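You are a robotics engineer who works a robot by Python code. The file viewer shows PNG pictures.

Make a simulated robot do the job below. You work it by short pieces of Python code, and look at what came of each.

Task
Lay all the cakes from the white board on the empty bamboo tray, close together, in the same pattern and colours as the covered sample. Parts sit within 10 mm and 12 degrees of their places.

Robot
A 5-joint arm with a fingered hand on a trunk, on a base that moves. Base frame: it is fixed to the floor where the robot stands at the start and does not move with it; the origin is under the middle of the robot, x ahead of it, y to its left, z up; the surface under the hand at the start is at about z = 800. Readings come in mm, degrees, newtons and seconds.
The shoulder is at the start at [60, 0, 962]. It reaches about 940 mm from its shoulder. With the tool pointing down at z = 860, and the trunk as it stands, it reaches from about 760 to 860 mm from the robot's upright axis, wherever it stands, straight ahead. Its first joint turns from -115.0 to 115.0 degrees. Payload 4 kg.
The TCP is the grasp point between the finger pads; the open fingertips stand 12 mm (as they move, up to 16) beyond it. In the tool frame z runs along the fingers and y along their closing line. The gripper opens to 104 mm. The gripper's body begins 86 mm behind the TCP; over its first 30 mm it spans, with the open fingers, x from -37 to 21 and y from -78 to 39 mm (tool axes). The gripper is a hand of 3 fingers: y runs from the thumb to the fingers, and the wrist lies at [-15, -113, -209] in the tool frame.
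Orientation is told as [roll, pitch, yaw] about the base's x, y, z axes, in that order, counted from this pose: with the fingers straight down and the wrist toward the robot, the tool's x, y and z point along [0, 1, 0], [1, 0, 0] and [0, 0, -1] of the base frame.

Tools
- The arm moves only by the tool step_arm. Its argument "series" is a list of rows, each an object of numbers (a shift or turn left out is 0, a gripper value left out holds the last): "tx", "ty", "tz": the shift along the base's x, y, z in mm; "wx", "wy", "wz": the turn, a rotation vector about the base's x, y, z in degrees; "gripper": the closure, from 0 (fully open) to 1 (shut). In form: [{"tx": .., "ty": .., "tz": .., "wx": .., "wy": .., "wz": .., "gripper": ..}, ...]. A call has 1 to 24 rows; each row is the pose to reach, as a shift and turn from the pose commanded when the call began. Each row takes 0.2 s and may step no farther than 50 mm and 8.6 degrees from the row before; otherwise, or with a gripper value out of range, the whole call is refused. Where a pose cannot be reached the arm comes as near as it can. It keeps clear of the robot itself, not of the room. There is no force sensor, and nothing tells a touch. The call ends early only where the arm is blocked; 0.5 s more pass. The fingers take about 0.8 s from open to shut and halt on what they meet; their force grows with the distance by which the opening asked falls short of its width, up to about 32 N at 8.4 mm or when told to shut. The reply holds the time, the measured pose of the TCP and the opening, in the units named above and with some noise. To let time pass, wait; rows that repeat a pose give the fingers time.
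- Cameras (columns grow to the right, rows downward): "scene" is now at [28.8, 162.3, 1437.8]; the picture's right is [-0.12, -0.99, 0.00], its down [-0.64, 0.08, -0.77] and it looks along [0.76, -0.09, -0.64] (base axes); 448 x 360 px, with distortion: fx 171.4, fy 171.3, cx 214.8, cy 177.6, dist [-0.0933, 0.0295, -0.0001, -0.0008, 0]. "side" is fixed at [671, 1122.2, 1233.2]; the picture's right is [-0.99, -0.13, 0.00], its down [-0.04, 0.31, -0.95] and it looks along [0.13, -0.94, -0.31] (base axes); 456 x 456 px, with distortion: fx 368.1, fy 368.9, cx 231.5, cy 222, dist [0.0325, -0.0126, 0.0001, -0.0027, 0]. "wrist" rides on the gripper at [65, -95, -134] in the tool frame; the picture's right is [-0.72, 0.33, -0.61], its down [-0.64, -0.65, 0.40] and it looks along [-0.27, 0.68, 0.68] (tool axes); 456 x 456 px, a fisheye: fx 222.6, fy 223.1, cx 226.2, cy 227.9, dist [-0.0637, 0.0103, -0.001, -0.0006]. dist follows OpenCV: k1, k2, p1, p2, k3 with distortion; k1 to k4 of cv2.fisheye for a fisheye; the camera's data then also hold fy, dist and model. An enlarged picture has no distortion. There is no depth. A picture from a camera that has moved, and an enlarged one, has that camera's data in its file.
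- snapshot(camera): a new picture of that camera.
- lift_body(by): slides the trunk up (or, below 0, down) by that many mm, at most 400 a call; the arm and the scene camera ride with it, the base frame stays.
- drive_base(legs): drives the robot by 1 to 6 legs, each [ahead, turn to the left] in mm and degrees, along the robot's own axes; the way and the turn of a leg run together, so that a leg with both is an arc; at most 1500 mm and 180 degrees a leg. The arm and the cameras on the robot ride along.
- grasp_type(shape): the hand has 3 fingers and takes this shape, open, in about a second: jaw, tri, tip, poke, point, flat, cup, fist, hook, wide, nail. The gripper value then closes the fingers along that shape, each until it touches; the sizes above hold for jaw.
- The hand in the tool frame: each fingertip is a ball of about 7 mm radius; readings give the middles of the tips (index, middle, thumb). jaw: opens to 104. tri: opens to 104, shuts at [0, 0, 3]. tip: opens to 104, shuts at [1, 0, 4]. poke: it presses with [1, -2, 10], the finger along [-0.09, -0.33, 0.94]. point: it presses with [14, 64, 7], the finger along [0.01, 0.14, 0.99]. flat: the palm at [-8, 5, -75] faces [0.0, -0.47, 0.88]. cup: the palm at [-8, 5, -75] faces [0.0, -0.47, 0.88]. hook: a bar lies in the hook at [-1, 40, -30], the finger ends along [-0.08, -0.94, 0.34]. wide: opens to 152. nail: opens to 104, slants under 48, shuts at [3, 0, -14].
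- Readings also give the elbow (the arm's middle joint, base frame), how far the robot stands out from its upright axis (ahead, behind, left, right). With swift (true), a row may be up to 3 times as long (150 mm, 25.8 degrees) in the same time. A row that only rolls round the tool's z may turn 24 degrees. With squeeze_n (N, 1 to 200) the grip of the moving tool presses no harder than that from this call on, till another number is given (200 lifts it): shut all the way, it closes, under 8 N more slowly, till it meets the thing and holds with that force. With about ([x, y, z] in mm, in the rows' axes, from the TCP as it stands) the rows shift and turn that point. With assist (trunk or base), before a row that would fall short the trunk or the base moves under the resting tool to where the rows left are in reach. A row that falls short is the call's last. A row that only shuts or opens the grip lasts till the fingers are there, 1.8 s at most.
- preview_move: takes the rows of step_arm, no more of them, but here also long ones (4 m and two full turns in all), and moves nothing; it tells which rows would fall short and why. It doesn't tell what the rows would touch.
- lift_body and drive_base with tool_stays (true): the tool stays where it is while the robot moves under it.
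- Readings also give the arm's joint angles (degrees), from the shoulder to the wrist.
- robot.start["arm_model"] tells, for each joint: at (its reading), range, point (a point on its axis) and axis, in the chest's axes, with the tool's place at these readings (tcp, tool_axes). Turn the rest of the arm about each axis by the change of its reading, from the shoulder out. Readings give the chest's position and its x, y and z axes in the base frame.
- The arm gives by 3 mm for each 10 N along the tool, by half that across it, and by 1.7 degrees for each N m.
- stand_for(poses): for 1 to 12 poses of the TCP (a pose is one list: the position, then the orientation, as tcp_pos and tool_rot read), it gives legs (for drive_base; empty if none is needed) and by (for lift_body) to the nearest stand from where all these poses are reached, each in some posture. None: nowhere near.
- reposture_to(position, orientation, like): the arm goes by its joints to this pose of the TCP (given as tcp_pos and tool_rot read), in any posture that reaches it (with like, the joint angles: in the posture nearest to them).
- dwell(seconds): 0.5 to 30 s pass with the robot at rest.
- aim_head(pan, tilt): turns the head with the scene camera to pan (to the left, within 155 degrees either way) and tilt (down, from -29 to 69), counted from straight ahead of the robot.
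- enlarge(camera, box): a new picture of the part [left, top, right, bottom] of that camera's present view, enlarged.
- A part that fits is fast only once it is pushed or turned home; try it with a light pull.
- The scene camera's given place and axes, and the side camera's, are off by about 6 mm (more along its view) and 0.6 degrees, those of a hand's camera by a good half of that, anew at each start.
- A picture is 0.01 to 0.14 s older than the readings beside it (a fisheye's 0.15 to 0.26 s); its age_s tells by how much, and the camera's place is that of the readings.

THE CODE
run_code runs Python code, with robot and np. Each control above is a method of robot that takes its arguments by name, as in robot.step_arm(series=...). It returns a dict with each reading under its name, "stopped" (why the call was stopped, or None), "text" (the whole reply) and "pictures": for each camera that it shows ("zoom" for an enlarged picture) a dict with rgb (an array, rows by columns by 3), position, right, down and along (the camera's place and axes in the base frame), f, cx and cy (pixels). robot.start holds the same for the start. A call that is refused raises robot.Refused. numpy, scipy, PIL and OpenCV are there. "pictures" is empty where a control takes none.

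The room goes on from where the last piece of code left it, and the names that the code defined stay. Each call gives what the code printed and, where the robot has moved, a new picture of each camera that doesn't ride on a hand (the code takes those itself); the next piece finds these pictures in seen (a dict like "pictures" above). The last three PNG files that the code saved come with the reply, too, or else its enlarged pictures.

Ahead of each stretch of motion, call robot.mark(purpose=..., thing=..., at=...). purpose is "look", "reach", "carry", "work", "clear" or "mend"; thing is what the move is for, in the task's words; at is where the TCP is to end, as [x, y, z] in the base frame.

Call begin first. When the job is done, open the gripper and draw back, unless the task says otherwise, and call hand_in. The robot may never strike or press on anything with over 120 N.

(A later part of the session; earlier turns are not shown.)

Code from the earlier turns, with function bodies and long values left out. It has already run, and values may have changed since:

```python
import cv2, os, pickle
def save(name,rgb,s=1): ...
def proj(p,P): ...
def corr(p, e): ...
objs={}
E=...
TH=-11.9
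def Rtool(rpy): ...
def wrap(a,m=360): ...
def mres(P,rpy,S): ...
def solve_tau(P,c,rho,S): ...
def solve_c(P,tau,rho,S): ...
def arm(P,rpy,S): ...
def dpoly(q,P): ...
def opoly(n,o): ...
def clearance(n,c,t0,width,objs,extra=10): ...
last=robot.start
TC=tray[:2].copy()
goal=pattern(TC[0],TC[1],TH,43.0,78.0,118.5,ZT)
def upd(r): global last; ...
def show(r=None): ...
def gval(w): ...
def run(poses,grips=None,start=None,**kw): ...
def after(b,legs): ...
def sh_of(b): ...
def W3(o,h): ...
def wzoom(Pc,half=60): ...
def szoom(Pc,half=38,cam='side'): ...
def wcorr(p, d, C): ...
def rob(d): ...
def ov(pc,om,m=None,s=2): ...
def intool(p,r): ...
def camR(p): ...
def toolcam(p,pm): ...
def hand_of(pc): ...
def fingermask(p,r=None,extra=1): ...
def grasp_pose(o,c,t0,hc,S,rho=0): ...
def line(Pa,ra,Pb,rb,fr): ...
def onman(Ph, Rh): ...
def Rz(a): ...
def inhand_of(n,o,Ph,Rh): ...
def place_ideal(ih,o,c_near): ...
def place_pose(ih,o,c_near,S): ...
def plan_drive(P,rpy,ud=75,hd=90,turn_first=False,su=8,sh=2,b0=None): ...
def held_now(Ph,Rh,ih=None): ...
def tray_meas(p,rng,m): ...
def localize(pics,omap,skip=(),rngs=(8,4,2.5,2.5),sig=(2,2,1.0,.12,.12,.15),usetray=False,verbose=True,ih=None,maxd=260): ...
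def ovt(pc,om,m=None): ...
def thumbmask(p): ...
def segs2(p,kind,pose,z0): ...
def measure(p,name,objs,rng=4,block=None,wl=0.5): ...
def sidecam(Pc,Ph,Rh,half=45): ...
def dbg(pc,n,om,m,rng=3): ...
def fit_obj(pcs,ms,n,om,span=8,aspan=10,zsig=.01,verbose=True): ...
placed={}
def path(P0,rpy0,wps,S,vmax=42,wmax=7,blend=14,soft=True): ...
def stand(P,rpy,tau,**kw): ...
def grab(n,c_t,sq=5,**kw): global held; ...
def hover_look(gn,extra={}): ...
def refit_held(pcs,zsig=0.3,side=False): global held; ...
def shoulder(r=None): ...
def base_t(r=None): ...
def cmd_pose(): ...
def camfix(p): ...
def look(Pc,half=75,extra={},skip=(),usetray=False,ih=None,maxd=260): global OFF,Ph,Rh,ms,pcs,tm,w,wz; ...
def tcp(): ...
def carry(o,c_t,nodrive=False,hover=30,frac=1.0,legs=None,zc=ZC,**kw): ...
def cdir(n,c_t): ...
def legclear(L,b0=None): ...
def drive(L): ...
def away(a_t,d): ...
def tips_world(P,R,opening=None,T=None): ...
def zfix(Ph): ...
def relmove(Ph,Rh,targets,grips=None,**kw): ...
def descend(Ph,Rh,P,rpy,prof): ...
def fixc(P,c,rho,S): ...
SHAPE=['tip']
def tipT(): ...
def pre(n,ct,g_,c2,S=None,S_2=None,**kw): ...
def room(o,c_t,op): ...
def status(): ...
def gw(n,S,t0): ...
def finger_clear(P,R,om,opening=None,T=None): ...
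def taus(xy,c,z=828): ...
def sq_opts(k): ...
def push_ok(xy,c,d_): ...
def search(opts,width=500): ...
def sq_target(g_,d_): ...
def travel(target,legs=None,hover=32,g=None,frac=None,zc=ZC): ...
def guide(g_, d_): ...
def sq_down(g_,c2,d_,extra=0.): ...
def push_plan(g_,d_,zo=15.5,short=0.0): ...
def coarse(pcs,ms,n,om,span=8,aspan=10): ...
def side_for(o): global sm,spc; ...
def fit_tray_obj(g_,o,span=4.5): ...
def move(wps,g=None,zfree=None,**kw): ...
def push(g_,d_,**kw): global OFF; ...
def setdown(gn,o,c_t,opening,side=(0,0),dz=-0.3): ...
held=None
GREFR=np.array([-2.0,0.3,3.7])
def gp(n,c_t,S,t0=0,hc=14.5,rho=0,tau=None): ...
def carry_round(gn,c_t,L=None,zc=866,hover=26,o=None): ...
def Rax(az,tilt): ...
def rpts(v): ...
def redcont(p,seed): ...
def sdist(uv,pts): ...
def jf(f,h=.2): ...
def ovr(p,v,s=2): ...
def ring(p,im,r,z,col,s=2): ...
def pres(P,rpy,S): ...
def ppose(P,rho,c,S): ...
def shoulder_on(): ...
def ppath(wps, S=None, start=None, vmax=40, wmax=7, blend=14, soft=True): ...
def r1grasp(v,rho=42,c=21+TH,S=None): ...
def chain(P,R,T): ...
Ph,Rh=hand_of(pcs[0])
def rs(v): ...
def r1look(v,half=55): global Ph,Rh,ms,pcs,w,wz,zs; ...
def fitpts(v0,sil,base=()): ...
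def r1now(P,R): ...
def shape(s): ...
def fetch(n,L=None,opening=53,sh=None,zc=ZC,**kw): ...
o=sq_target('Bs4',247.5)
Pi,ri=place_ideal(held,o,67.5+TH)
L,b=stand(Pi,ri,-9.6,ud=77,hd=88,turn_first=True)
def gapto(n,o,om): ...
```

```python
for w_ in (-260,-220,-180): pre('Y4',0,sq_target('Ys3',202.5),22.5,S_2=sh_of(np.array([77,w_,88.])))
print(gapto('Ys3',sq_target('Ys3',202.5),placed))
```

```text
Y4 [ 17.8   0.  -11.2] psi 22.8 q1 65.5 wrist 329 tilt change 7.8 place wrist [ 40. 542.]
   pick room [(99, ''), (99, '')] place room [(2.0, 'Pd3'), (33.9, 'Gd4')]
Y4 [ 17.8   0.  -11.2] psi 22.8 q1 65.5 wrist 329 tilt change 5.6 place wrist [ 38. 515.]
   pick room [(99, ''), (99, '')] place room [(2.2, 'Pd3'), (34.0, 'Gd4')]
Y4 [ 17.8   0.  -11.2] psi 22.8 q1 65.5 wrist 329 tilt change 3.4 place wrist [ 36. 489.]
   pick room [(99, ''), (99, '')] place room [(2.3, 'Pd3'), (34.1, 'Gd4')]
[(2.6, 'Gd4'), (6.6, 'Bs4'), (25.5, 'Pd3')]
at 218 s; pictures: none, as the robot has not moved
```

```python
def Tj(op): return np.array([[6,op/2+7.8,4.2],[-11.2,op/2+7.8,4.2],[0.2,-op/2-8.3,3]])
def rimclear(P,R,T):
    out=[]
    for q,r in chain(P,R,T):
        rad=np.hypot(*(q[:2]-TC[:2]));out.append(np.hypot(max(152-rad,0),max(q[2]-828,0))-r)
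    return round(min(out),1)
def redopt(n,g_,S,S2,taus,pl,om=None,hc=6.8):
    sh=SHAPE[0];SHAPE[0]='jaw';om=objs if om is None else om
    for tau in taus:
        P,rpy=gp(n,0,S,tau=tau,hc=hc);ih=inhand_of(n,objs[n],P,Rtool(rpy));P2,r2,dt=place_pose(ih,goal[g_],0,S2)
        print(' ',n,'tau',tau,'c',round(rpy[2]-TH),'wr',round(arm(P,rpy,S)[1]),'q1',round(88+TH-arm(P,rpy,S)[0]),'pick',min(finger_clear(P,Rtool(rpy),{k:v for k,v in om.items() if k!=n},None,Tj(48))),'| c',round(r2[2]-TH),'wr',round(arm(P2,r2,S2)[1]),'place',min(finger_clear(P2,Rtool(r2),pl,None,Tj(42))),'rim',rimclear(P2,Rtool(r2),Tj(42)))
    SHAPE[0]=sh
for w_ in (-260,-220,-180,-140):
    S_=sh_of(np.array([77,w_,88.]));print(w_);pl={**placed,'Ys3':goal['Ys3']}
    redopt('R3','Rr4',S_,S_,(-10,-6,-2),pl);redopt('R2','Rr0',S_,S_,(-14,-10,-6),pl,{k:v for k,v in objs.items() if k!='R3'})
```

```text
-260
  R3 tau -10 c 26 wr 490 q1 75 pick (3.7, 'B3') | c 69 wr 548 place (-6.7, 'Ys3') rim 3.3
  R3 tau -6 c 20 wr 492 q1 75 pick (0.5, 'B3') | c 63 wr 551 place (-8.2, 'Ys3') rim 2.1
  R3 tau -2 c 15 wr 493 q1 76 pick (-2.8, 'B3') | c 58 wr 551 place (-8.2, 'Ys3') rim 1.0
  R2 tau -14 c 26 wr 578 q1 80 pick (-0.7, 'B3') | c 60 wr 700 place (-6.3, 'Ys7') rim -0.9
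  R2 tau -10 c 21 wr 582 q1 80 pick (-2.9, 'B3') | c 55 wr 704 place (-5.9, 'Ys7') rim -3.6
  R2 tau -6 c 15 wr 585 q1 81 pick (-5.9, 'B3') | c 50 wr 706 place (-5.6, 'Ys7') rim -5.9
-220
  R3 tau -10 c 22 wr 482 q1 79 pick (1.5, 'B3') | c 67 wr 516 place (-7.6, 'Ys3') rim 2.5
  R3 tau -6 c 17 wr 485 q1 79 pick (-1.7, 'B3') | c 61 wr 518 place (-8.2, 'Ys3') rim 1.3
  R3 tau -2 c 11 wr 485 q1 80 pick (-4.9, 'B3') | c 56 wr 519 place (-8.2, 'Ys3') rim 0.4
  R2 tau -14 c 23 wr 574 q1 83 pick (-2.9, 'B3') | c 58 wr 674 place (-6.3, 'Ys7') rim -1.7
  R2 tau -10 c 17 wr 578 q1 84 pick (-4.8, 'B3') | c 53 wr 678 place (-5.9, 'Ys7') rim -4.3
  R2 tau -6 c 12 wr 580 q1 84 pick (-7.7, 'B3') | c 47 wr 680 place (-6.1, 'Ys7') rim -6.4
-180
  R3 tau -10 c 18 wr 477 q1 83 pick (-0.7, 'B3') | c 64 wr 484 place (-8.2, 'Ys3') rim 1.6
  R3 tau -6 c 13 wr 480 q1 83 pick (-3.9, 'B3') | c 59 wr 487 place (-8.2, 'Ys3') rim 0.6
  R3 tau -2 c 7 wr 480 q1 84 pick (-7.0, 'B3') | c 53 wr 487 place (-8.2, 'Ys3') rim -0.3
  R2 tau -14 c 19 wr 572 q1 87 pick (-4.9, 'B3') | c 56 wr 649 place (-6.3, 'Ys7') rim -2.6
  R2 tau -10 c 14 wr 576 q1 87 pick (-6.6, 'B3') | c 50 wr 653 place (-5.9, 'Ys7') rim -5.0
  R2 tau -6 c 9 wr 578 q1 87 pick (-8.0, 'B3') | c 45 wr 655 place (-6.5, 'Ys7') rim -6.7
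-140
  R3 tau -10 c 14 wr 475 q1 87 pick (-2.9, 'B3') | c 62 wr 454 place (-8.2, 'Ys3') rim 0.7
  R3 tau -6 c 9 wr 477 q1 87 pick (-6.1, 'B3') | c 56 wr 456 place (-8.2, 'Ys3') rim -0.2
  R3 tau -2 c 3 wr 478 q1 87 pick (-8.2, 'B3') | c 51 wr 457 place (-8.2, 'Ys3') rim -0.8
  R2 tau -14 c 16 wr 572 q1 90 pick (-6.2, 'B3') | c 53 wr 625 place (-6.3, 'Ys7') rim -3.4
  R2 tau -10 c 11 wr 576 q1 90 pick (-8.0, 'B3') | c 48 wr 629 place (-6.2, 'Ys7') rim -5.6
  R2 tau -6 c 5 wr 579 q1 91 pick (-8.0, 'B3') | c 43 wr 632 place (-6.9, 'Ys7') rim -6.8
at 218 s; pictures: none, as the robot has not moved
```

```python
def Tt(op): return np.array([[0,op/2+7.6,4.0],[0,-op/2-8.3,3]])
def chain(P,R,T):
    T=np.array(T,float);out=[]
    for t in T[:-1]: out+=[(t,7),(t+[0,4,8],1),(t+([1,9,-12] if len(T)==3 else [1,9,-16]),8.5),(t+[2,13,-38],9)]
    t=T[-1];out+=[(t,8),(t+[0,-5,9],1),(t+[0,-9,-17],9),(t+[-2,-12,-48],12)]
    return [(P+R@q,r) for q,r in out]
def gp(n,c_t,S,t0=0,hc=14.5,rho=0,tau=None):
    if n[0] in 'YB': return grasp_pose(objs[n],cdir(n,c_t),t0,hc,S,rho)
    o=objs[n];Gp=W3(o,hc);P=Gp.copy();g=GREFR if SHAPE[0]=='jaw' else np.array([0,-0.5,3.7])
    for i in range(3): c=solve_c(P,tau,rho,S);P=Gp-Rtool([tau,rho,c])@g
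    return P,[tau,rho,solve_c(P,tau,rho,S)]
def redopt(n,g_,S,S2,taus,pl,om=None,hc=7.5,TT=Tt):
    om=objs if om is None else om
    for tau in taus:
        P,rpy=gp(n,0,S,tau=tau,hc=hc);ih=inhand_of(n,objs[n],P,Rtool(rpy));P2,r2,dt=place_pose(ih,goal[g_],0,S2)
        print(' ',n,'tau',tau,'c',round(rpy[2]-TH),'wr',round(arm(P,rpy,S)[1]),'pick',min(finger_clear(P,Rtool(rpy),{k:v for k,v in om.items() if k!=n},None,TT(49))),'| c',round(r2[2]-TH),'wr',round(arm(P2,r2,S2)[1]),'place',min(finger_clear(P2,Rtool(r2),pl,None,TT(43))),'rim',rimclear(P2,Rtool(r2),TT(43)))
for w_ in (-260,-220,-180):
    S_=sh_of(np.array([77,w_,88.]));print(w_);pl={**placed,'Ys3':goal['Ys3']}
    redopt('R3','Rr4',S_,S_,(-25,-20,-15,-10),pl);redopt('R2','Rr0',S_,S_,(-35,-30,-25,-20),pl,{k:v for k,v in objs.items() if k!='R3'})
```

```text
-260
  R3 tau -25 c 44 wr 469 pick (21.4, 'B3') | c 86 wr 528 place (11.8, 'Ys3') rim 10.1
  R3 tau -20 c 38 wr 479 pick (18.7, 'B3') | c 81 wr 537 place (9.4, 'Ys3') rim 8.7
  R3 tau -15 c 32 wr 486 pick (15.7, 'B3') | c 75 wr 545 place (6.0, 'Ys3') rim 7.2
  R3 tau -10 c 26 wr 491 pick (12.3, 'B3') | c 69 wr 550 place (1.2, 'Ys3') rim 5.5
  R2 tau -35 c 47 wr 539 pick (9.7, 'B3') | c 81 wr 662 place (-4.2, 'Ys7') rim 18.1
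  R2 tau -30 c 43 wr 551 pick (8.2, 'B3') | c 77 wr 673 place (-4.6, 'Ys7') rim 16.3
  R2 tau -25 c 38 wr 561 pick (6.4, 'B3') | c 72 wr 683 place (-4.9, 'Ys7') rim 14.2
  R2 tau -20 c 33 wr 571 pick (4.3, 'B3') | c 67 wr 693 place (-5.1, 'Ys7') rim 10.7
-220
  R3 tau -25 c 40 wr 461 pick (19.5, 'B3') | c 84 wr 495 place (10.8, 'Ys3') rim 9.0
  R3 tau -20 c 34 wr 471 pick (16.8, 'B3') | c 79 wr 504 place (8.4, 'Ys3') rim 7.7
  R3 tau -15 c 28 wr 478 pick (13.8, 'B3') | c 73 wr 512 place (4.7, 'Ys3') rim 6.2
  R3 tau -10 c 22 wr 484 pick (10.3, 'B3') | c 67 wr 517 place (0.2, 'Ys3') rim 4.6
  R2 tau -35 c 43 wr 535 pick (7.6, 'B3') | c 79 wr 635 place (-5.1, 'Ys7') rim 17.1
  R2 tau -30 c 39 wr 547 pick (6.1, 'B3') | c 75 wr 647 place (-5.4, 'Ys7') rim 15.3
  R2 tau -25 c 35 wr 557 pick (4.2, 'B3') | c 70 wr 657 place (-5.5, 'Ys7') rim 13.3
  R2 tau -20 c 30 wr 567 pick (2.1, 'B3') | c 65 wr 667 place (-5.4, 'Ys7') rim 9.5
-180
  R3 tau -25 c 36 wr 456 pick (17.6, 'B3') | c 82 wr 463 place (9.8, 'Ys3') rim 7.9
  R3 tau -20 c 31 wr 466 pick (14.8, 'B3') | c 77 wr 473 place (7.4, 'Ys3') rim 6.6
  R3 tau -15 c 25 wr 473 pick (11.7, 'B3') | c 71 wr 480 place (3.3, 'Ys3') rim 5.2
  R3 tau -10 c 18 wr 479 pick (8.3, 'B3') | c 64 wr 486 place (-0.9, 'Ys3') rim 3.7
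  R2 tau -35 c 40 wr 533 pick (5.4, 'B3') | c 76 wr 610 place (-6.0, 'Ys7') rim 16.1
  R2 tau -30 c 36 wr 544 pick (3.8, 'B3') | c 72 wr 622 place (-6.1, 'Ys7') rim 14.3
  R2 tau -25 c 31 wr 555 pick (2.0, 'B3') | c 68 wr 632 place (-5.9, 'Ys7') rim 12.0
  R2 tau -20 c 26 wr 565 pick (-0.0, 'B3') | c 63 wr 642 place (-5.6, 'Ys7') rim 8.2
at 218 s; pictures: none, as the robot has not moved
```

```python
pl={**placed,'Ys3':goal['Ys3']}
for w_ in (-220,-180,-150):
    S_=sh_of(np.array([77,w_,88.]));print(w_);redopt('R2','Rr4',S_,S_,(-35,-30,-25),pl)
pl={**pl,'Rr4':goal['Rr4'],'Bs6':goal['Bs6']};om={k:v for k,v in objs.items() if k not in('Y4','R2','B4')}
for w_ in (200,240,280):
    S_=sh_of(np.array([77,w_,88.]));print(w_);redopt('R1','Rr0',S_,S_,(25,30,35,40),pl,om)
pl={**pl,'Rr0':goal['Rr0'],'Bs2':goal['Bs2'],'Ys5':goal['Ys5']};om={k:v for k,v in om.items() if k not in('R1','B1','Y1')}
for w_ in (60,100):
    S_=sh_of(np.array([77,w_,88.]));print(w_);redopt('R3','Rr2',S_,S_,(25,30,35,40),pl,om)
print(gapto('Bs0',sq_target('Bs0',67.5),pl),gapto('Ys1',sq_target('Ys1',22.5),{**pl,'Rr2':goal['Rr2'],'Bs0':goal['Bs0']}))
```

```text
-220
  R2 tau -35 c 43 wr 535 pick (7.6, 'B3') | c 93 wr 473 place (12.9, 'Bs4') rim 7.9
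  R2 tau -30 c 39 wr 547 pick (6.1, 'B3') | c 89 wr 484 place (13.0, 'Ys3') rim 10.2
  R2 tau -25 c 35 wr 557 pick (4.2, 'B3') | c 84 wr 495 place (10.8, 'Ys3') rim 9.0
-180
  R2 tau -35 c 40 wr 533 pick (5.4, 'B3') | c 91 wr 441 place (13.9, 'Ys3') rim 9.2
  R2 tau -30 c 36 wr 544 pick (3.8, 'B3') | c 87 wr 453 place (11.9, 'Ys3') rim 8.9
  R2 tau -25 c 31 wr 555 pick (2.0, 'B3') | c 82 wr 463 place (9.8, 'Ys3') rim 7.9
-150
  R2 tau -35 c 38 wr 533 pick (3.7, 'B3') | c 89 wr 418 place (13.0, 'Ys3') rim 8.8
  R2 tau -30 c 34 wr 544 pick (2.2, 'B3') | c 85 wr 429 place (11.1, 'Ys3') rim 8.0
  R2 tau -25 c 29 wr 555 pick (0.4, 'B3') | c 80 wr 440 place (8.9, 'Ys3') rim 6.9
200
  R1 tau 25 c -48 wr 531 pick (19.2, 'Y3') | c -24 wr 464 place (0.6, 'Gd0') rim -3.7
  R1 tau 30 c -53 wr 519 pick (19.5, 'Y3') | c -29 wr 453 place (2.1, 'Gd0') rim -4.2
  R1 tau 35 c -56 wr 507 pick (19.9, 'Y3') | c -33 wr 441 place (3.4, 'Gd0') rim -4.0
  R1 tau 40 c -60 wr 496 pick (20.2, 'Y3') | c -36 wr 429 place (4.5, 'Gd0') rim -3.1
240
  R1 tau 25 c -51 wr 543 pick (20.0, 'Y3') | c -28 wr 460 place (3.1, 'Gd0') rim -3.7
  R1 tau 30 c -56 wr 531 pick (20.5, 'Y3') | c -33 wr 448 place (4.7, 'Gd0') rim -3.7
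  R1 tau 35 c -60 wr 519 pick (21.1, 'Y3') | c -36 wr 436 place (6.0, 'Gd0') rim -2.9
  R1 tau 40 c -63 wr 508 pick (21.6, 'Y3') | c -40 wr 425 place (7.1, 'Gd0') rim -1.7
280
  R1 tau 25 c -54 wr 557 pick (21.0, 'Y3') | c -32 wr 458 place (5.6, 'Gd0') rim -3.5
  R1 tau 30 c -59 wr 545 pick (21.8, 'Y3') | c -36 wr 446 place (7.2, 'Gd0') rim -2.8
  R1 tau 35 c -63 wr 533 pick (22.5, 'Y3') | c -40 wr 434 place (8.6, 'Gd0') rim -1.6
  R1 tau 40 c -66 wr 522 pick (23.1, 'Y3') | c -43 wr 423 place (9.7, 'Gd0') rim -0.0
60
  R3 tau 25 c -50 wr 466 pick (1.3, 'B3') | c 3 wr 450 place (1.6, 'Bs2') rim 21.4
  R3 tau 30 c -54 wr 454 pick (3.9, 'B3') | c -2 wr 438 place (2.8, 'Bs2') rim 21.4
  R3 tau 35 c -58 wr 442 pick (5.7, 'B3') | c -6 wr 426 place (3.8, 'Bs2') rim 19.6
  R3 tau 40 c -62 wr 430 pick (7.4, 'B3') | c -9 wr 415 place (4.7, 'Bs2') rim 17.7
100
  R3 tau 25 c -53 wr 479 pick (3.4, 'B3') | c -1 wr 428 place (3.6, 'Bs2') rim 21.9
  R3 tau 30 c -58 wr 467 pick (5.6, 'B3') | c -5 wr 416 place (4.9, 'Bs2') rim 19.7
  R3 tau 35 c -62 wr 455 pick (7.5, 'B3') | c -9 wr 404 place (6.1, 'Bs2') rim 17.9
  R3 tau 40 c -65 wr 443 pick (9.2, 'B3') | c -12 wr 392 place (7.0, 'Bs2') rim 16.0
[(3.3, 'Pd1'), (15.0, 'Rr0'), (25.9, 'Gd0')] [(2.7, 'Pd1'), (4.3, 'Bs0'), (14.8, 'Rr2')]
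at 218 s; pictures: none, as the robot has not moved
```

```python
fetch('Y4')
o=sq_target('Ys3',202.5);Pi,ri=place_ideal(held,o,22.5+TH);print(Pi.round(1),ri.round(1))
for dt in (3,4,5): stand(Pi,ri,ri[0]+dt,ud=77,hd=88.5)
```

```text
target [ 457.7 -197.2  829.7] [ 17.8   0.  -11.2] wrist [ 11. 329.]
  look d [ 1.2 -3.5 -0.9] hand [ 457.7 -198.9  861.1] [ 17.8  -0.2 -11.3] - cmd [-0.3 -1.5 -1. ] OFF [0.7 4. ]
Y4 coarse [-0.5 -0.5 -1. ] fit [-0.2  0.  -0.5 -0. ]
  off 0.9 corr [ -0.2   1.7 -31.5] [ 18.3   0.  -11.7]
  width 40.4 [[0.2, 26.3, 4.1], [-9.1, -2.6, -52.3], [0.3, -26.8, 2.8]]
  look d [ 0.8 -1.6 -1.1] hand [ 456.1 -197.1  828.9] [ 18.3  -0.1 -11.8] - cmd [-0.8  0.1  0.1] OFF [-0.1  4.1]
  hand-plan [-1.4  0.2 -0.7]
Y4 coarse [-3.  0.  0.] fit [-2.7  0.5  0.9  0. ]
  in hand [-1.1 -1.4  6.9]
[541.  262.  827.9] [18.3 -0.1  9.6]
plan [[200.0, 0.6]] -> [  80.5 -164.9   88.9] q1 41.6 wrist dist 476
plan [[183.0, 0.6]] -> [  80.2 -181.9   88.8] q1 40.6 wrist dist 487
plan [[165.8, 0.5]] -> [  79.8 -199.2   88.8] q1 39.6 wrist dist 499
at 224 s; pictures: scene, side, a.png
```

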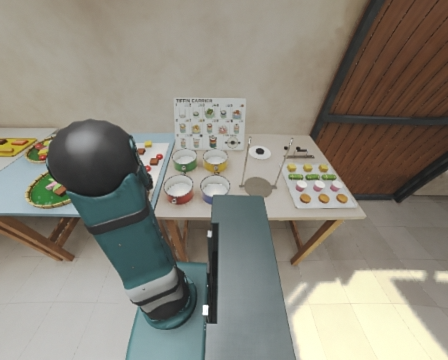

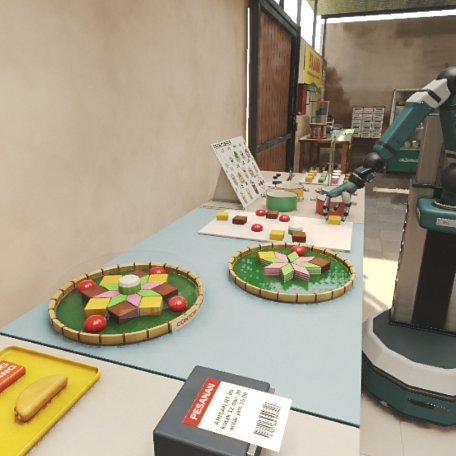

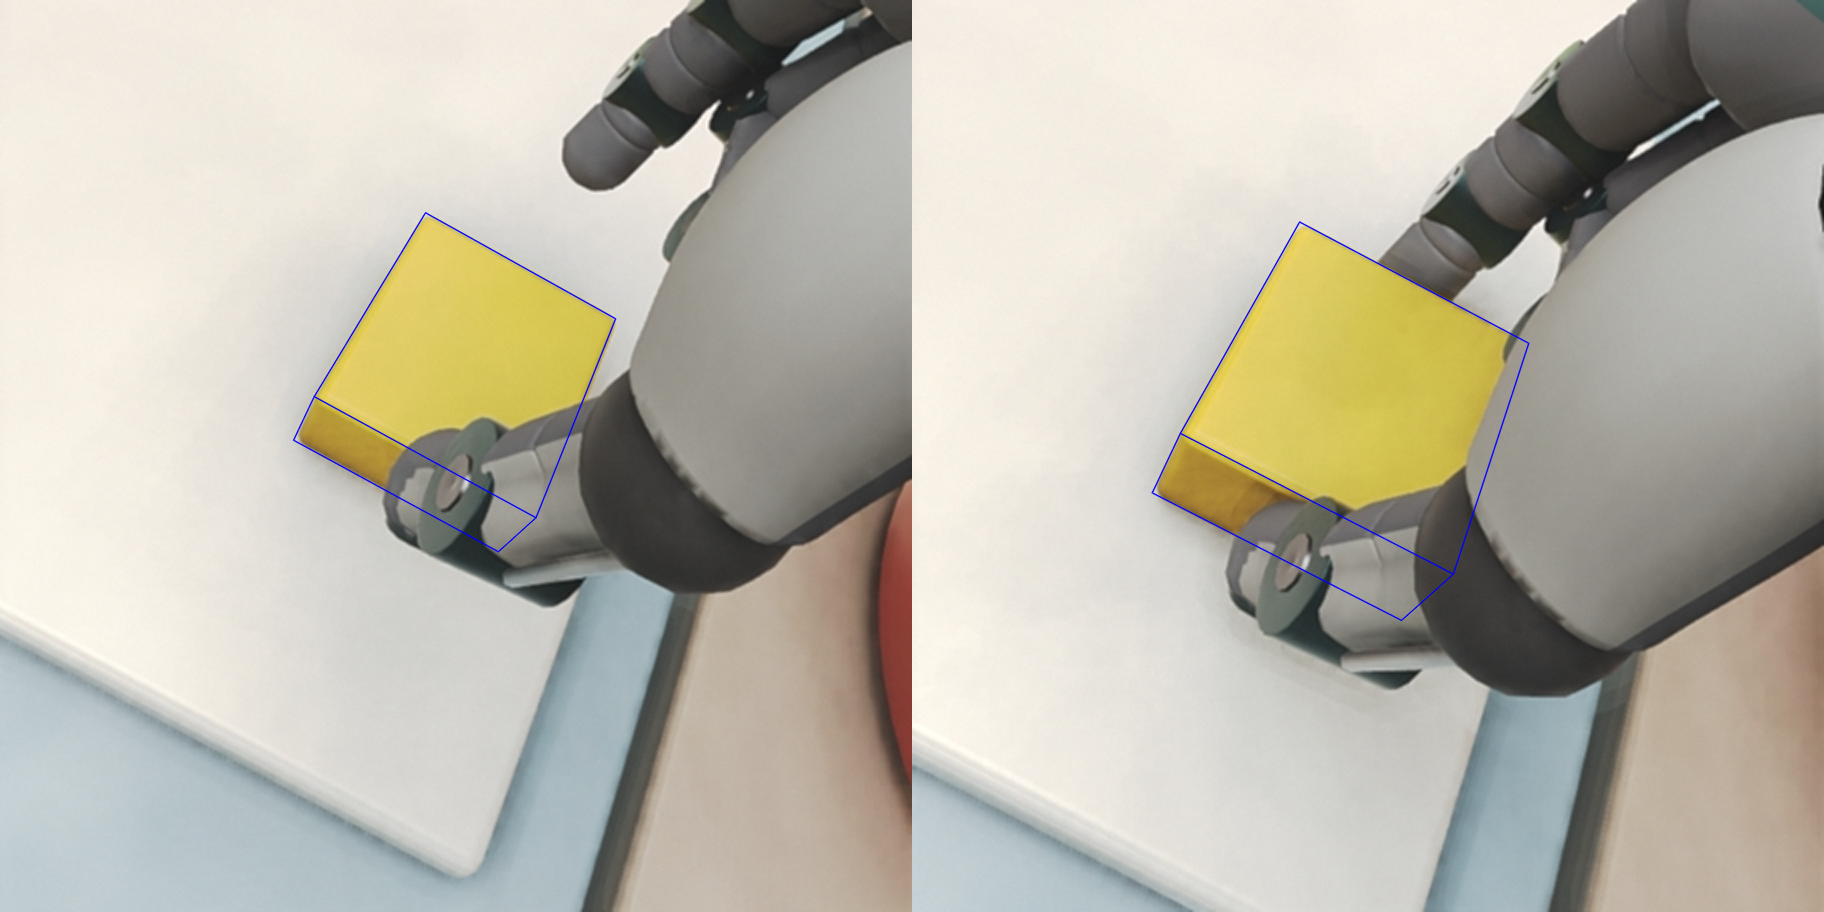

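```python
L,b=stand(Pi,ri,ri[0]+4.6,ud=77,hd=89)
carry(o,22.5,legs=L);print(last['grip_width']);room(o,22.5,48.5)
```

```text
plan [[171.4, 1.0]] -> [  79.3 -193.5   89.2] q1 40.4 wrist dist 496
  swing 1.0 1 hand [481. 189.] -> [476. 367.]
  clear of the table legs by 27
drove [[171.4, 1.0]] -> [  80.6 -198.8   89.1] t 228.3
  target [541.1 261.4 827.7] [23.3 -0.1  9.6] wrist [ 37. 498.]
  look d [ 0.8 -0.9  0.1] hand [541.5 261.7 858.2] [23.2 -0.4  9.5] - cmd [-0.1  0.2  0.4] OFF [-0.2  4.4]
Y4 coarse [ 0.5 -0.5  0. ] fit [ 0.4 -0.9 -1.6  0. ]
  tilt change 3.1 corr [ -0.8   0.8 -30.4]
40.1
  room [(3.9, 'Pd3'), (28.5, 'Gd4')] [(0.4, 'Pd3'), (32.8, 'Gd4')]
at 229 s; pictures: scene, side, b.png
```

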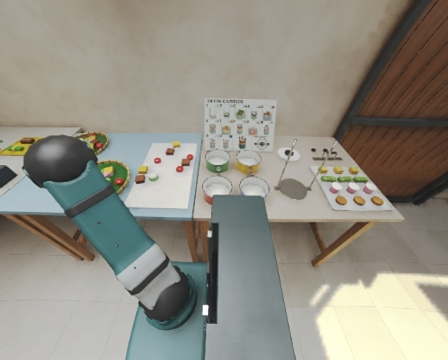

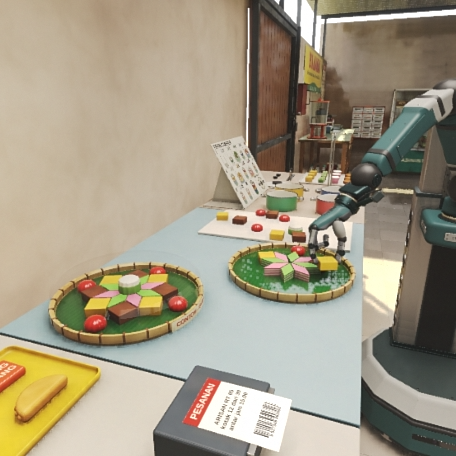

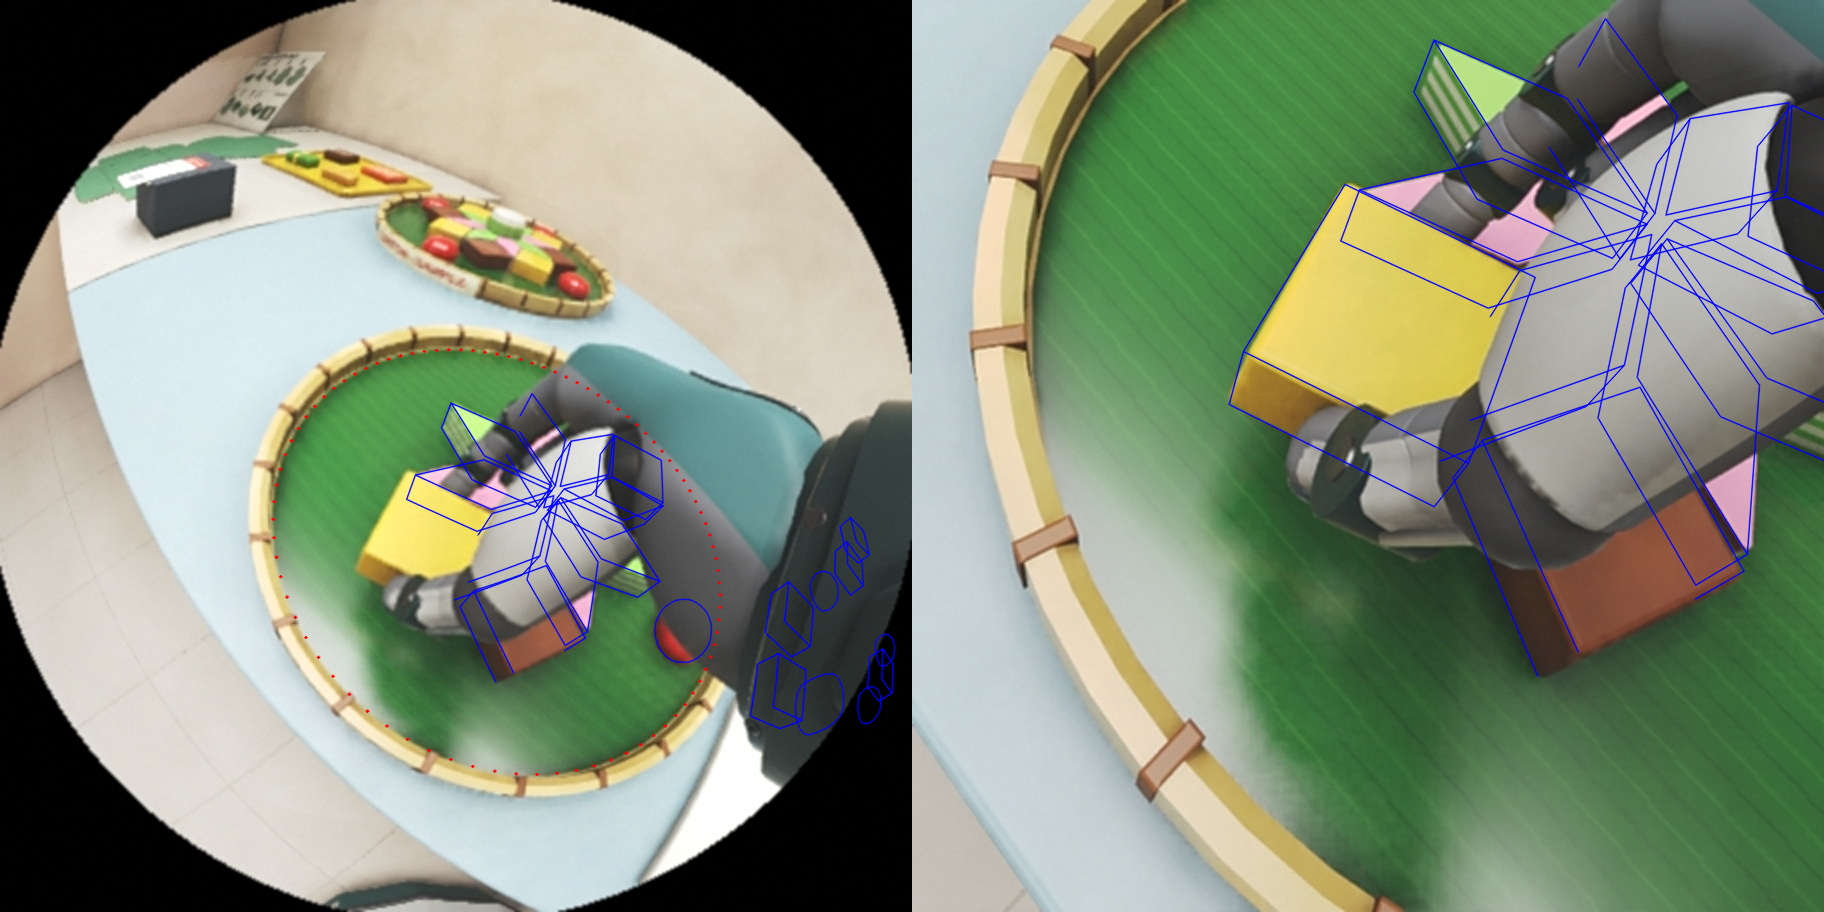

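```python
held=dict(held,R=Rh.T@Rz(1.0)@Rh@held['R'])
sq_down('Ys3',22.5,202.5,extra=2.5);push_plan('Ys3',202.5,short=-1.8);print(gapto('Ys3',placed['Ys3'],placed))
```

```text
look d [ 0.4 -1.4 -0.6] hand [538.5 261.7 827.3] [22.5  0.2 10.3] - cmd [ 0.2 -0.5 -0.6] OFF [0.  3.8]
  hand-plan [ 0.3 -0.3 -0.4] width 47.5
Ys3 coarse [0. 0. 0.] fit [-0.3 -0.   0.5 -0. ]
  rock -16.0 gap 1.7 push [28.7  5.4  0. ] least room (2.6, 'Pd3') (16.4, 'Gd4') wrist [ 37. 444.]
[(2.7, 'Gd4'), (6.6, 'Bs4'), (28.3, 'Pd3')]
at 232 s; pictures: scene, side, c.png
```

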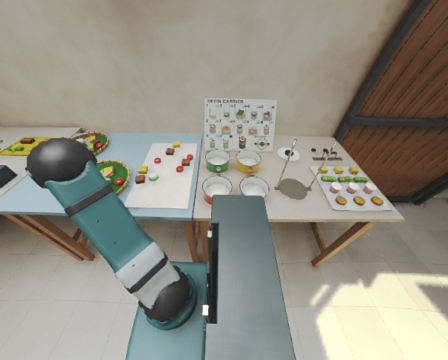

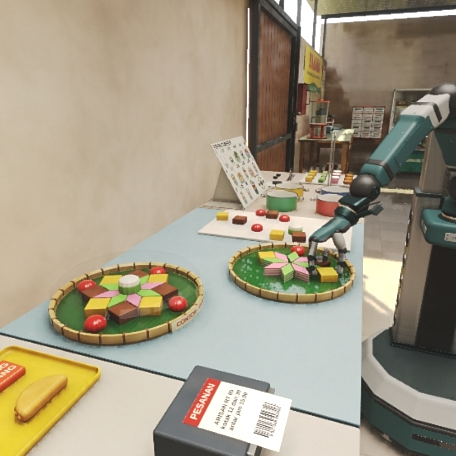

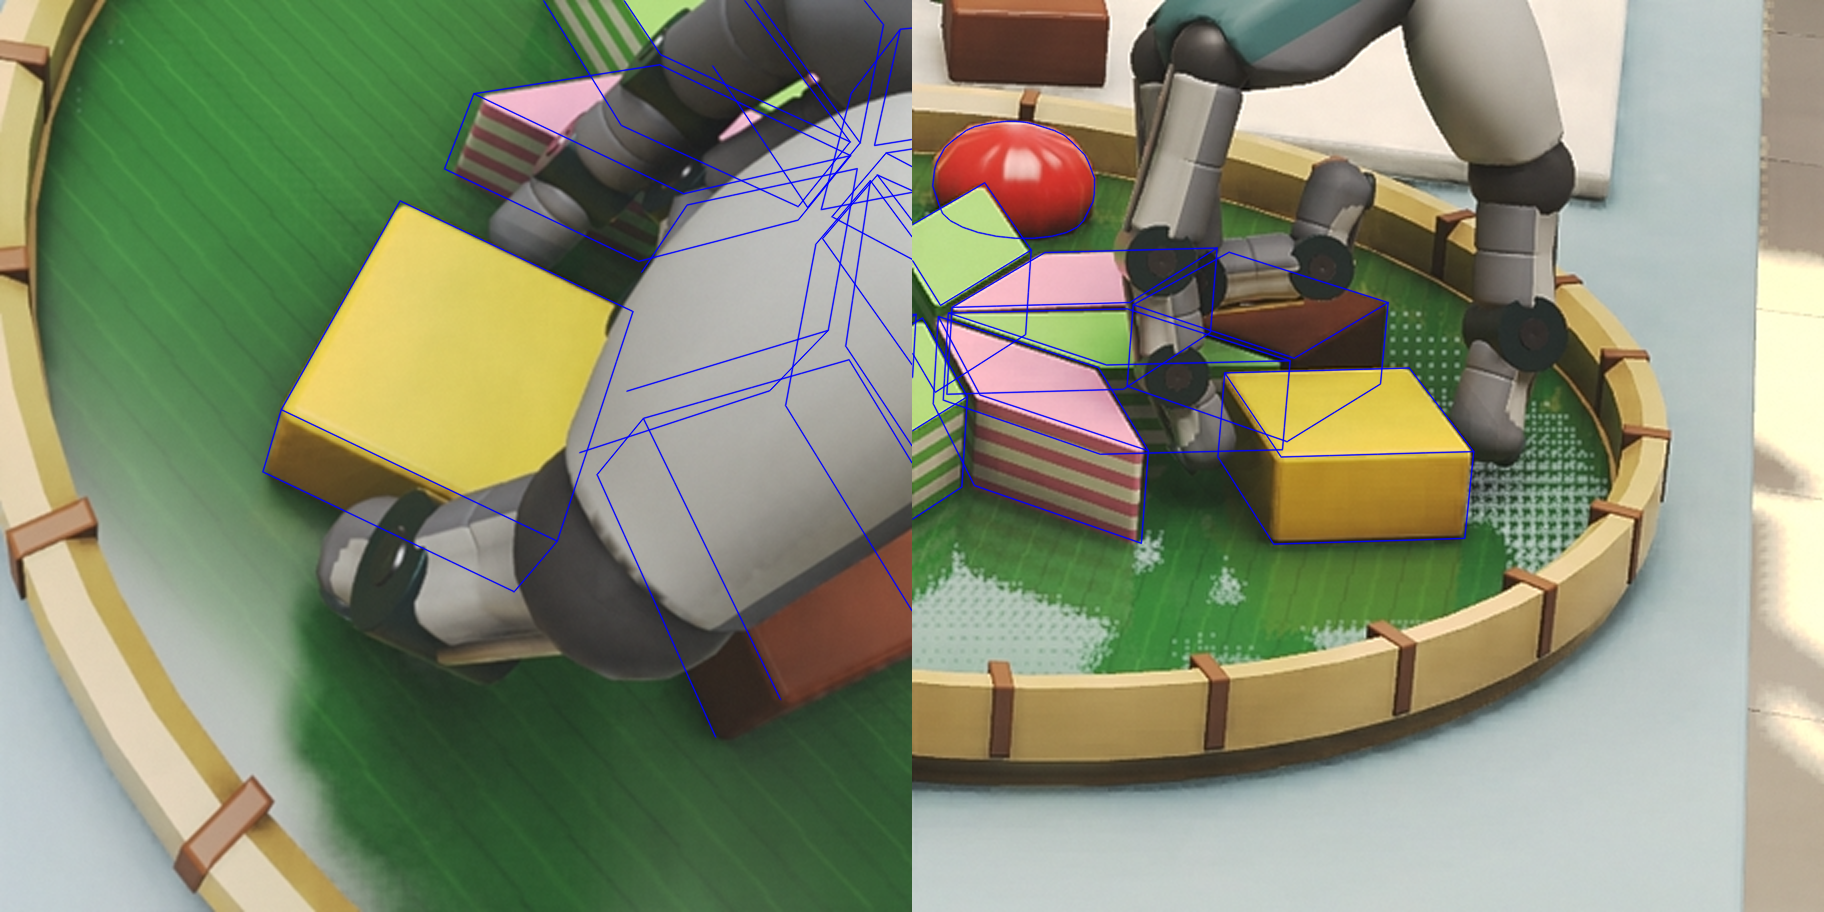

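```python
push('Ys3',202.5,short=-1.6);status()
S_=shoulder();redopt('R2','Rr4',S_,S_,(-35,-32,-28),placed)
```

```text
rock -16.0 gap 1.7 push [28.5  5.3  0. ] least room (2.6, 'Pd3') (16.5, 'Gd4') wrist [ 37. 444.]
  look d [ 0.2  0.2 -0. ] hand [565.  266.7 837.9] [ 28.  -16.   10.4] - cmd [-0.2  0.8  0.8] OFF [-0.2  4.6]
  hand-plan [-0.1  0.5  0.4]
Ys3 coarse [ 0.  0. -1.] fit [ 0.4  0.2  0.  -0. ]
  along, across -0.4 0.1
{'Gd4': [-0.0, 0.2, -0.1], 'Gd0': [-0.0, -0.4, -2.2], 'Pd3': [0.0, -0.7, 0.6], 'Pd5': [-1.3, -0.3, 0.9], 'Pd7': [0.4, -0.0, -3.2], 'Pd1': [-0.7, 0.1, -0.4], 'Gd6': [-0.4, 1.2, 2.2], 'Gd2': [-0.3, 0.4, 1.3], 'Ys7': [-0.1, -0.8, 0.2], 'Rr6': [-0.9, 0.7, -0.0], 'Bs4': [-0.1, -2.3, -1.9], 'Ys3': [0.4, 0.2, 0.0]}
  R2 tau -35 c 42 wr 531 pick (6.5, 'B3') | c 92 wr 454 place (13.4, 'Bs4') rim 8.5
  R2 tau -32 c 39 wr 538 pick (5.5, 'B3') | c 90 wr 461 place (13.7, 'Ys3') rim 10.0
  R2 tau -28 c 36 wr 547 pick (4.2, 'B3') | c 86 wr 470 place (12.1, 'Ys3') rim 9.2
at 234 s; pictures: scene, side, c.png
```

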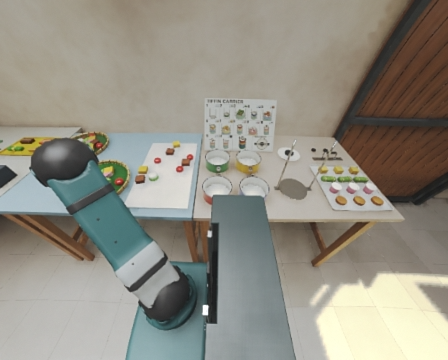

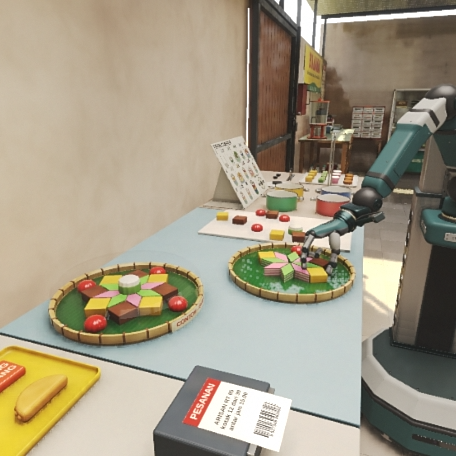

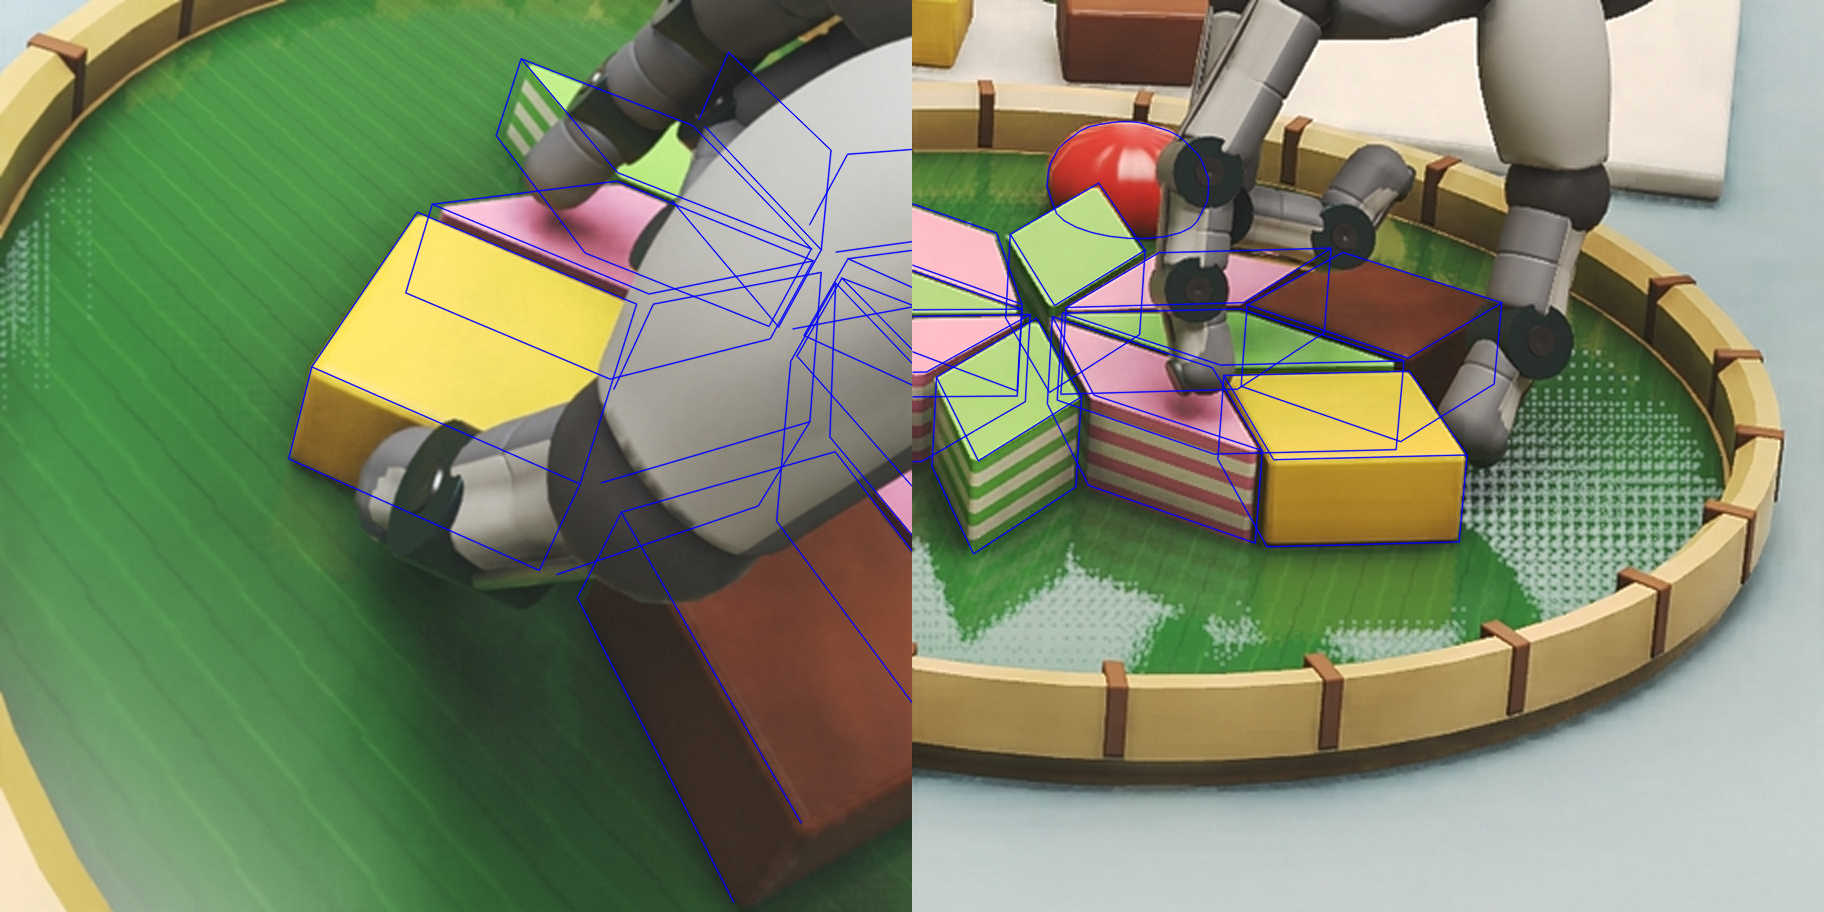

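```python
fetch('R2',opening=49,tau=-32,hc=8.2)
def sidehand(Pc,half=16,om=None):
    z_=corr(szoom(Pc,half,cam='side'),E[1]);im=ov(z_,om or {});T=tips_world(Ph,Rh);T=T[[0,2]] if SHAPE[0]=='tip' else T
    for t in T:
        uv=(proj(z_,t)[0]+.5)*2-.5;rr=7.5*z_['f']*2/np.linalg.norm(t-z_['position']);cv2.circle(im,tuple(np.round(uv).astype(int)),int(rr),(0,255,255),1)
    print('  ball heights',T[:,2].round(1));return im
save('b.png',sidehand(Ph),1)
```

```text
target [ 728.4 -258.8  823. ] [-32.    0.   27.4] wrist [ -8. 538.]
  look d [ 2.2 -1.8  1.5] hand [ 729.4 -260.   855.6] [-31.8  -0.1  27.1] - cmd [ 0.8 -0.8  0.1] OFF [0.7 3.4]
R2 coarse [-1.  -0.5  0. ] fit [-1.1 -0.1  0.  -0. ]
  off 1.6 corr [ -2.1   1.1 -32.6] [-32.    0.   27.3]
  width 35.6 [[-0.3, 24.5, 4.3], [-8.6, -3.7, -47.4], [-0.6, -26.9, 3.9]]
  look d [ 2.6 -0.8  0.9] hand [ 726.8 -257.9  821.9] [-32.1   0.   27.5] - cmd [-0.3 -0.  -0.7] OFF [0.4 3.3]
  hand-plan [-0.5  1.1 -1.1]
R2 coarse [-0.5 -1.   0. ] fit [-0.1 -0.4  0.  -0. ]
  in hand [-3.4 -0.8  1.2]
  ball heights [818.3 818.9]
at 241 s; pictures: scene, side, a.png, b.png
```

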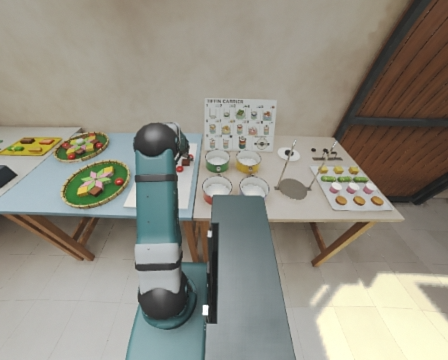

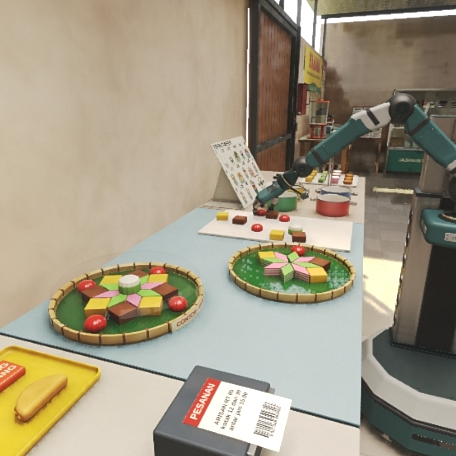

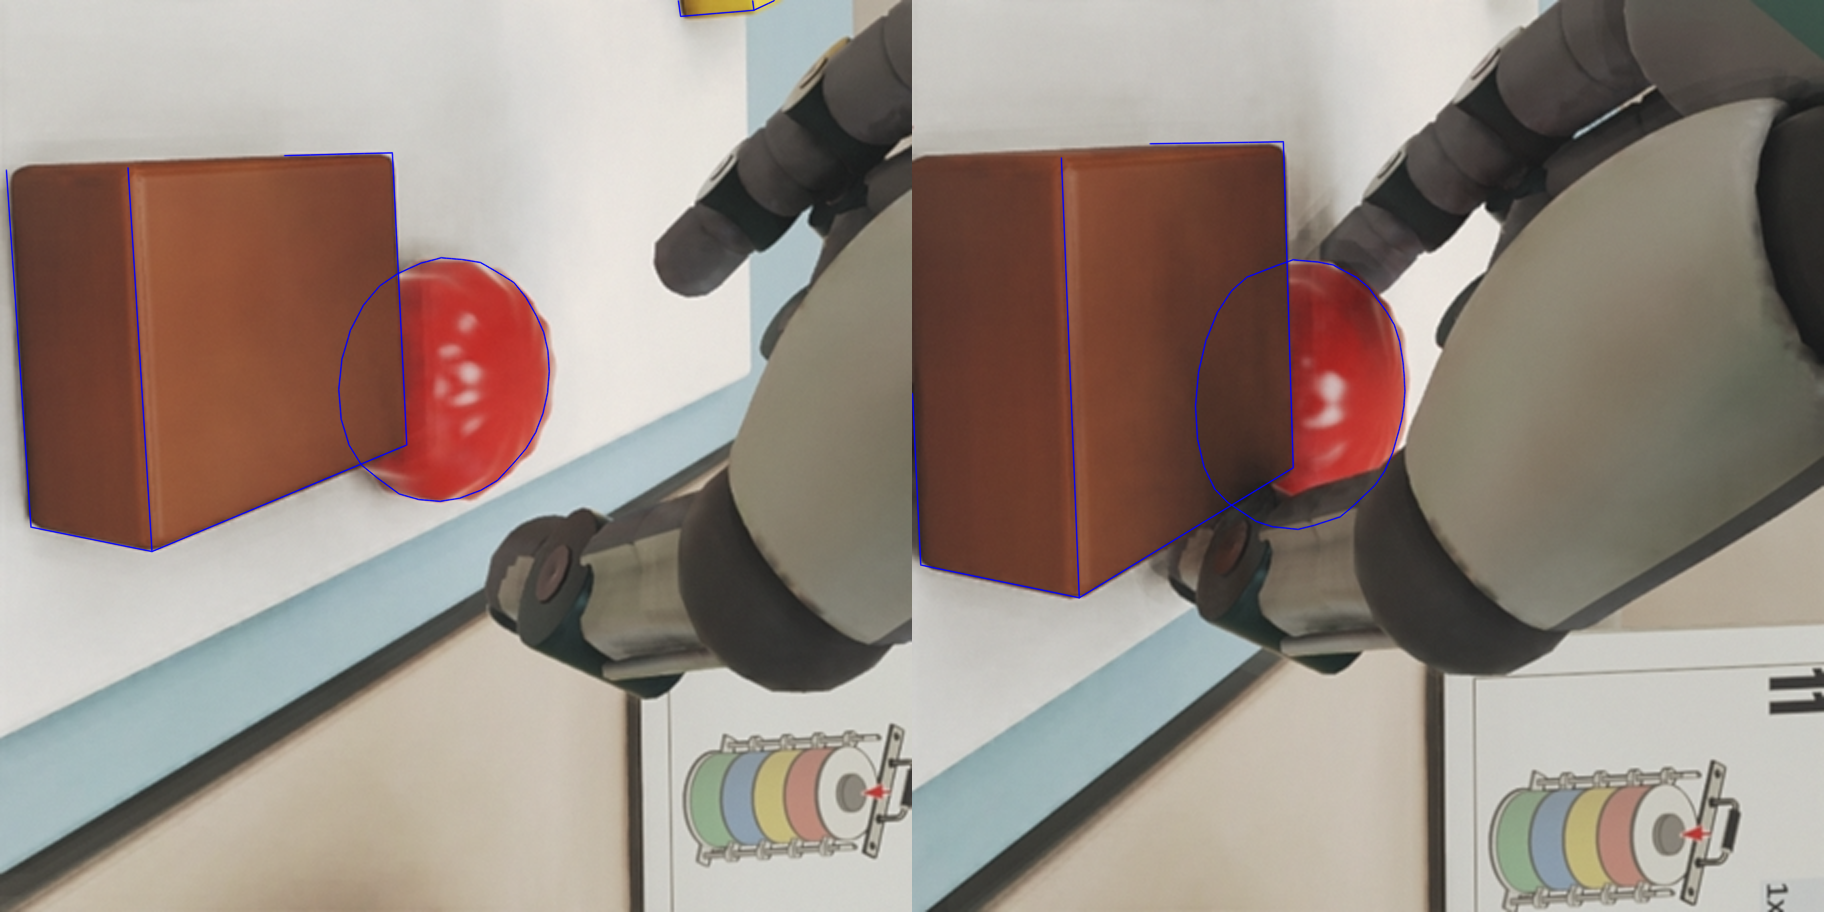

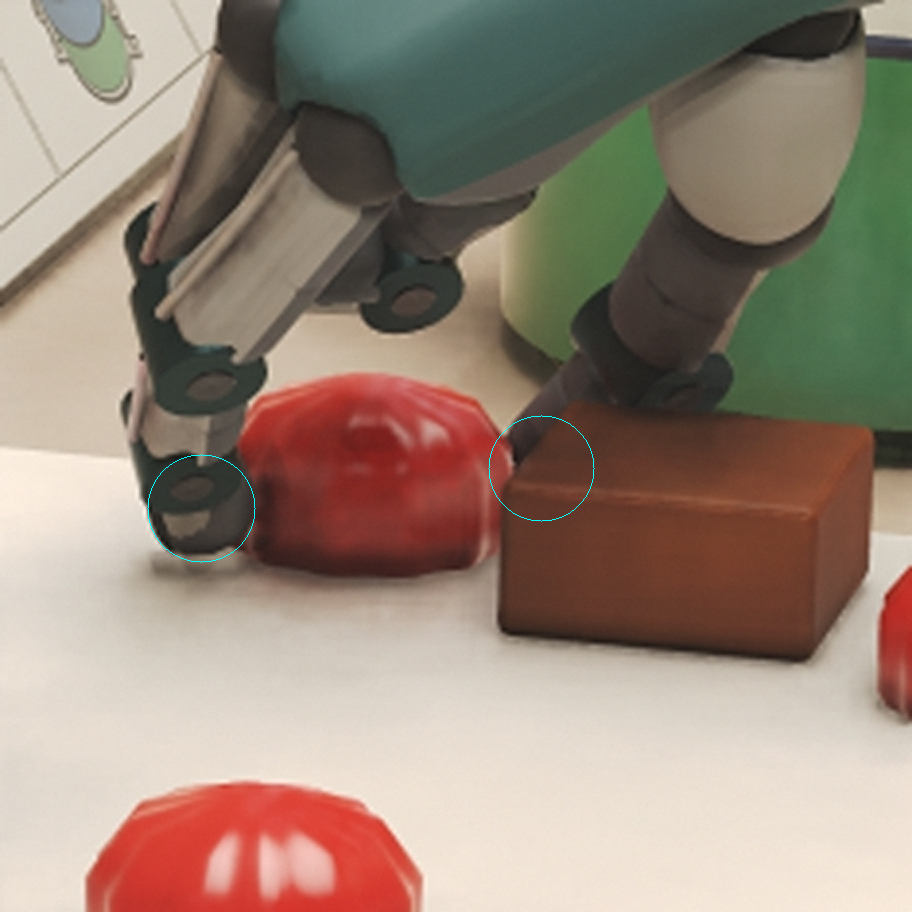

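```python
carry_round('Rr4',90,zc=864);room(goal['Rr4'],90,44)
```

```text
width 35.6 -> 34.8 [[-0.6, 24.5, 4.5], [-8.9, -3.8, -51.5], [-0.4, -26.0, 3.8]]
  target [507.2 249.1 820.8] [-32.1   0.   78.1] wrist [ 43. 461.]
  off manifold 3.0
  width 34.6 [[-0.6, 24.5, 4.5], [-8.7, -3.8, -52.7], [-0.4, -26.0, 3.8]]
  look d [1.1 2.1 1.1] hand [506.1 250.4 846.7] [-32.5  -0.1  78.1] - cmd [-0.7  2.4 -0. ] OFF [-0.3  5.7]
R2 coarse [ 0.5 -1.   0. ] fit [-0.8 -1.1 -0.   0.2]
  tilt change 0.0 corr [  1.8  -0.2 -26.1] [-3.  -2.   0.8]
  room [(15.1, 'Ys3'), (17.0, 'Bs4')] [(13.5, 'Ys3'), (15.4, 'Bs4')]
at 246 s; pictures: scene, side, b.png
```

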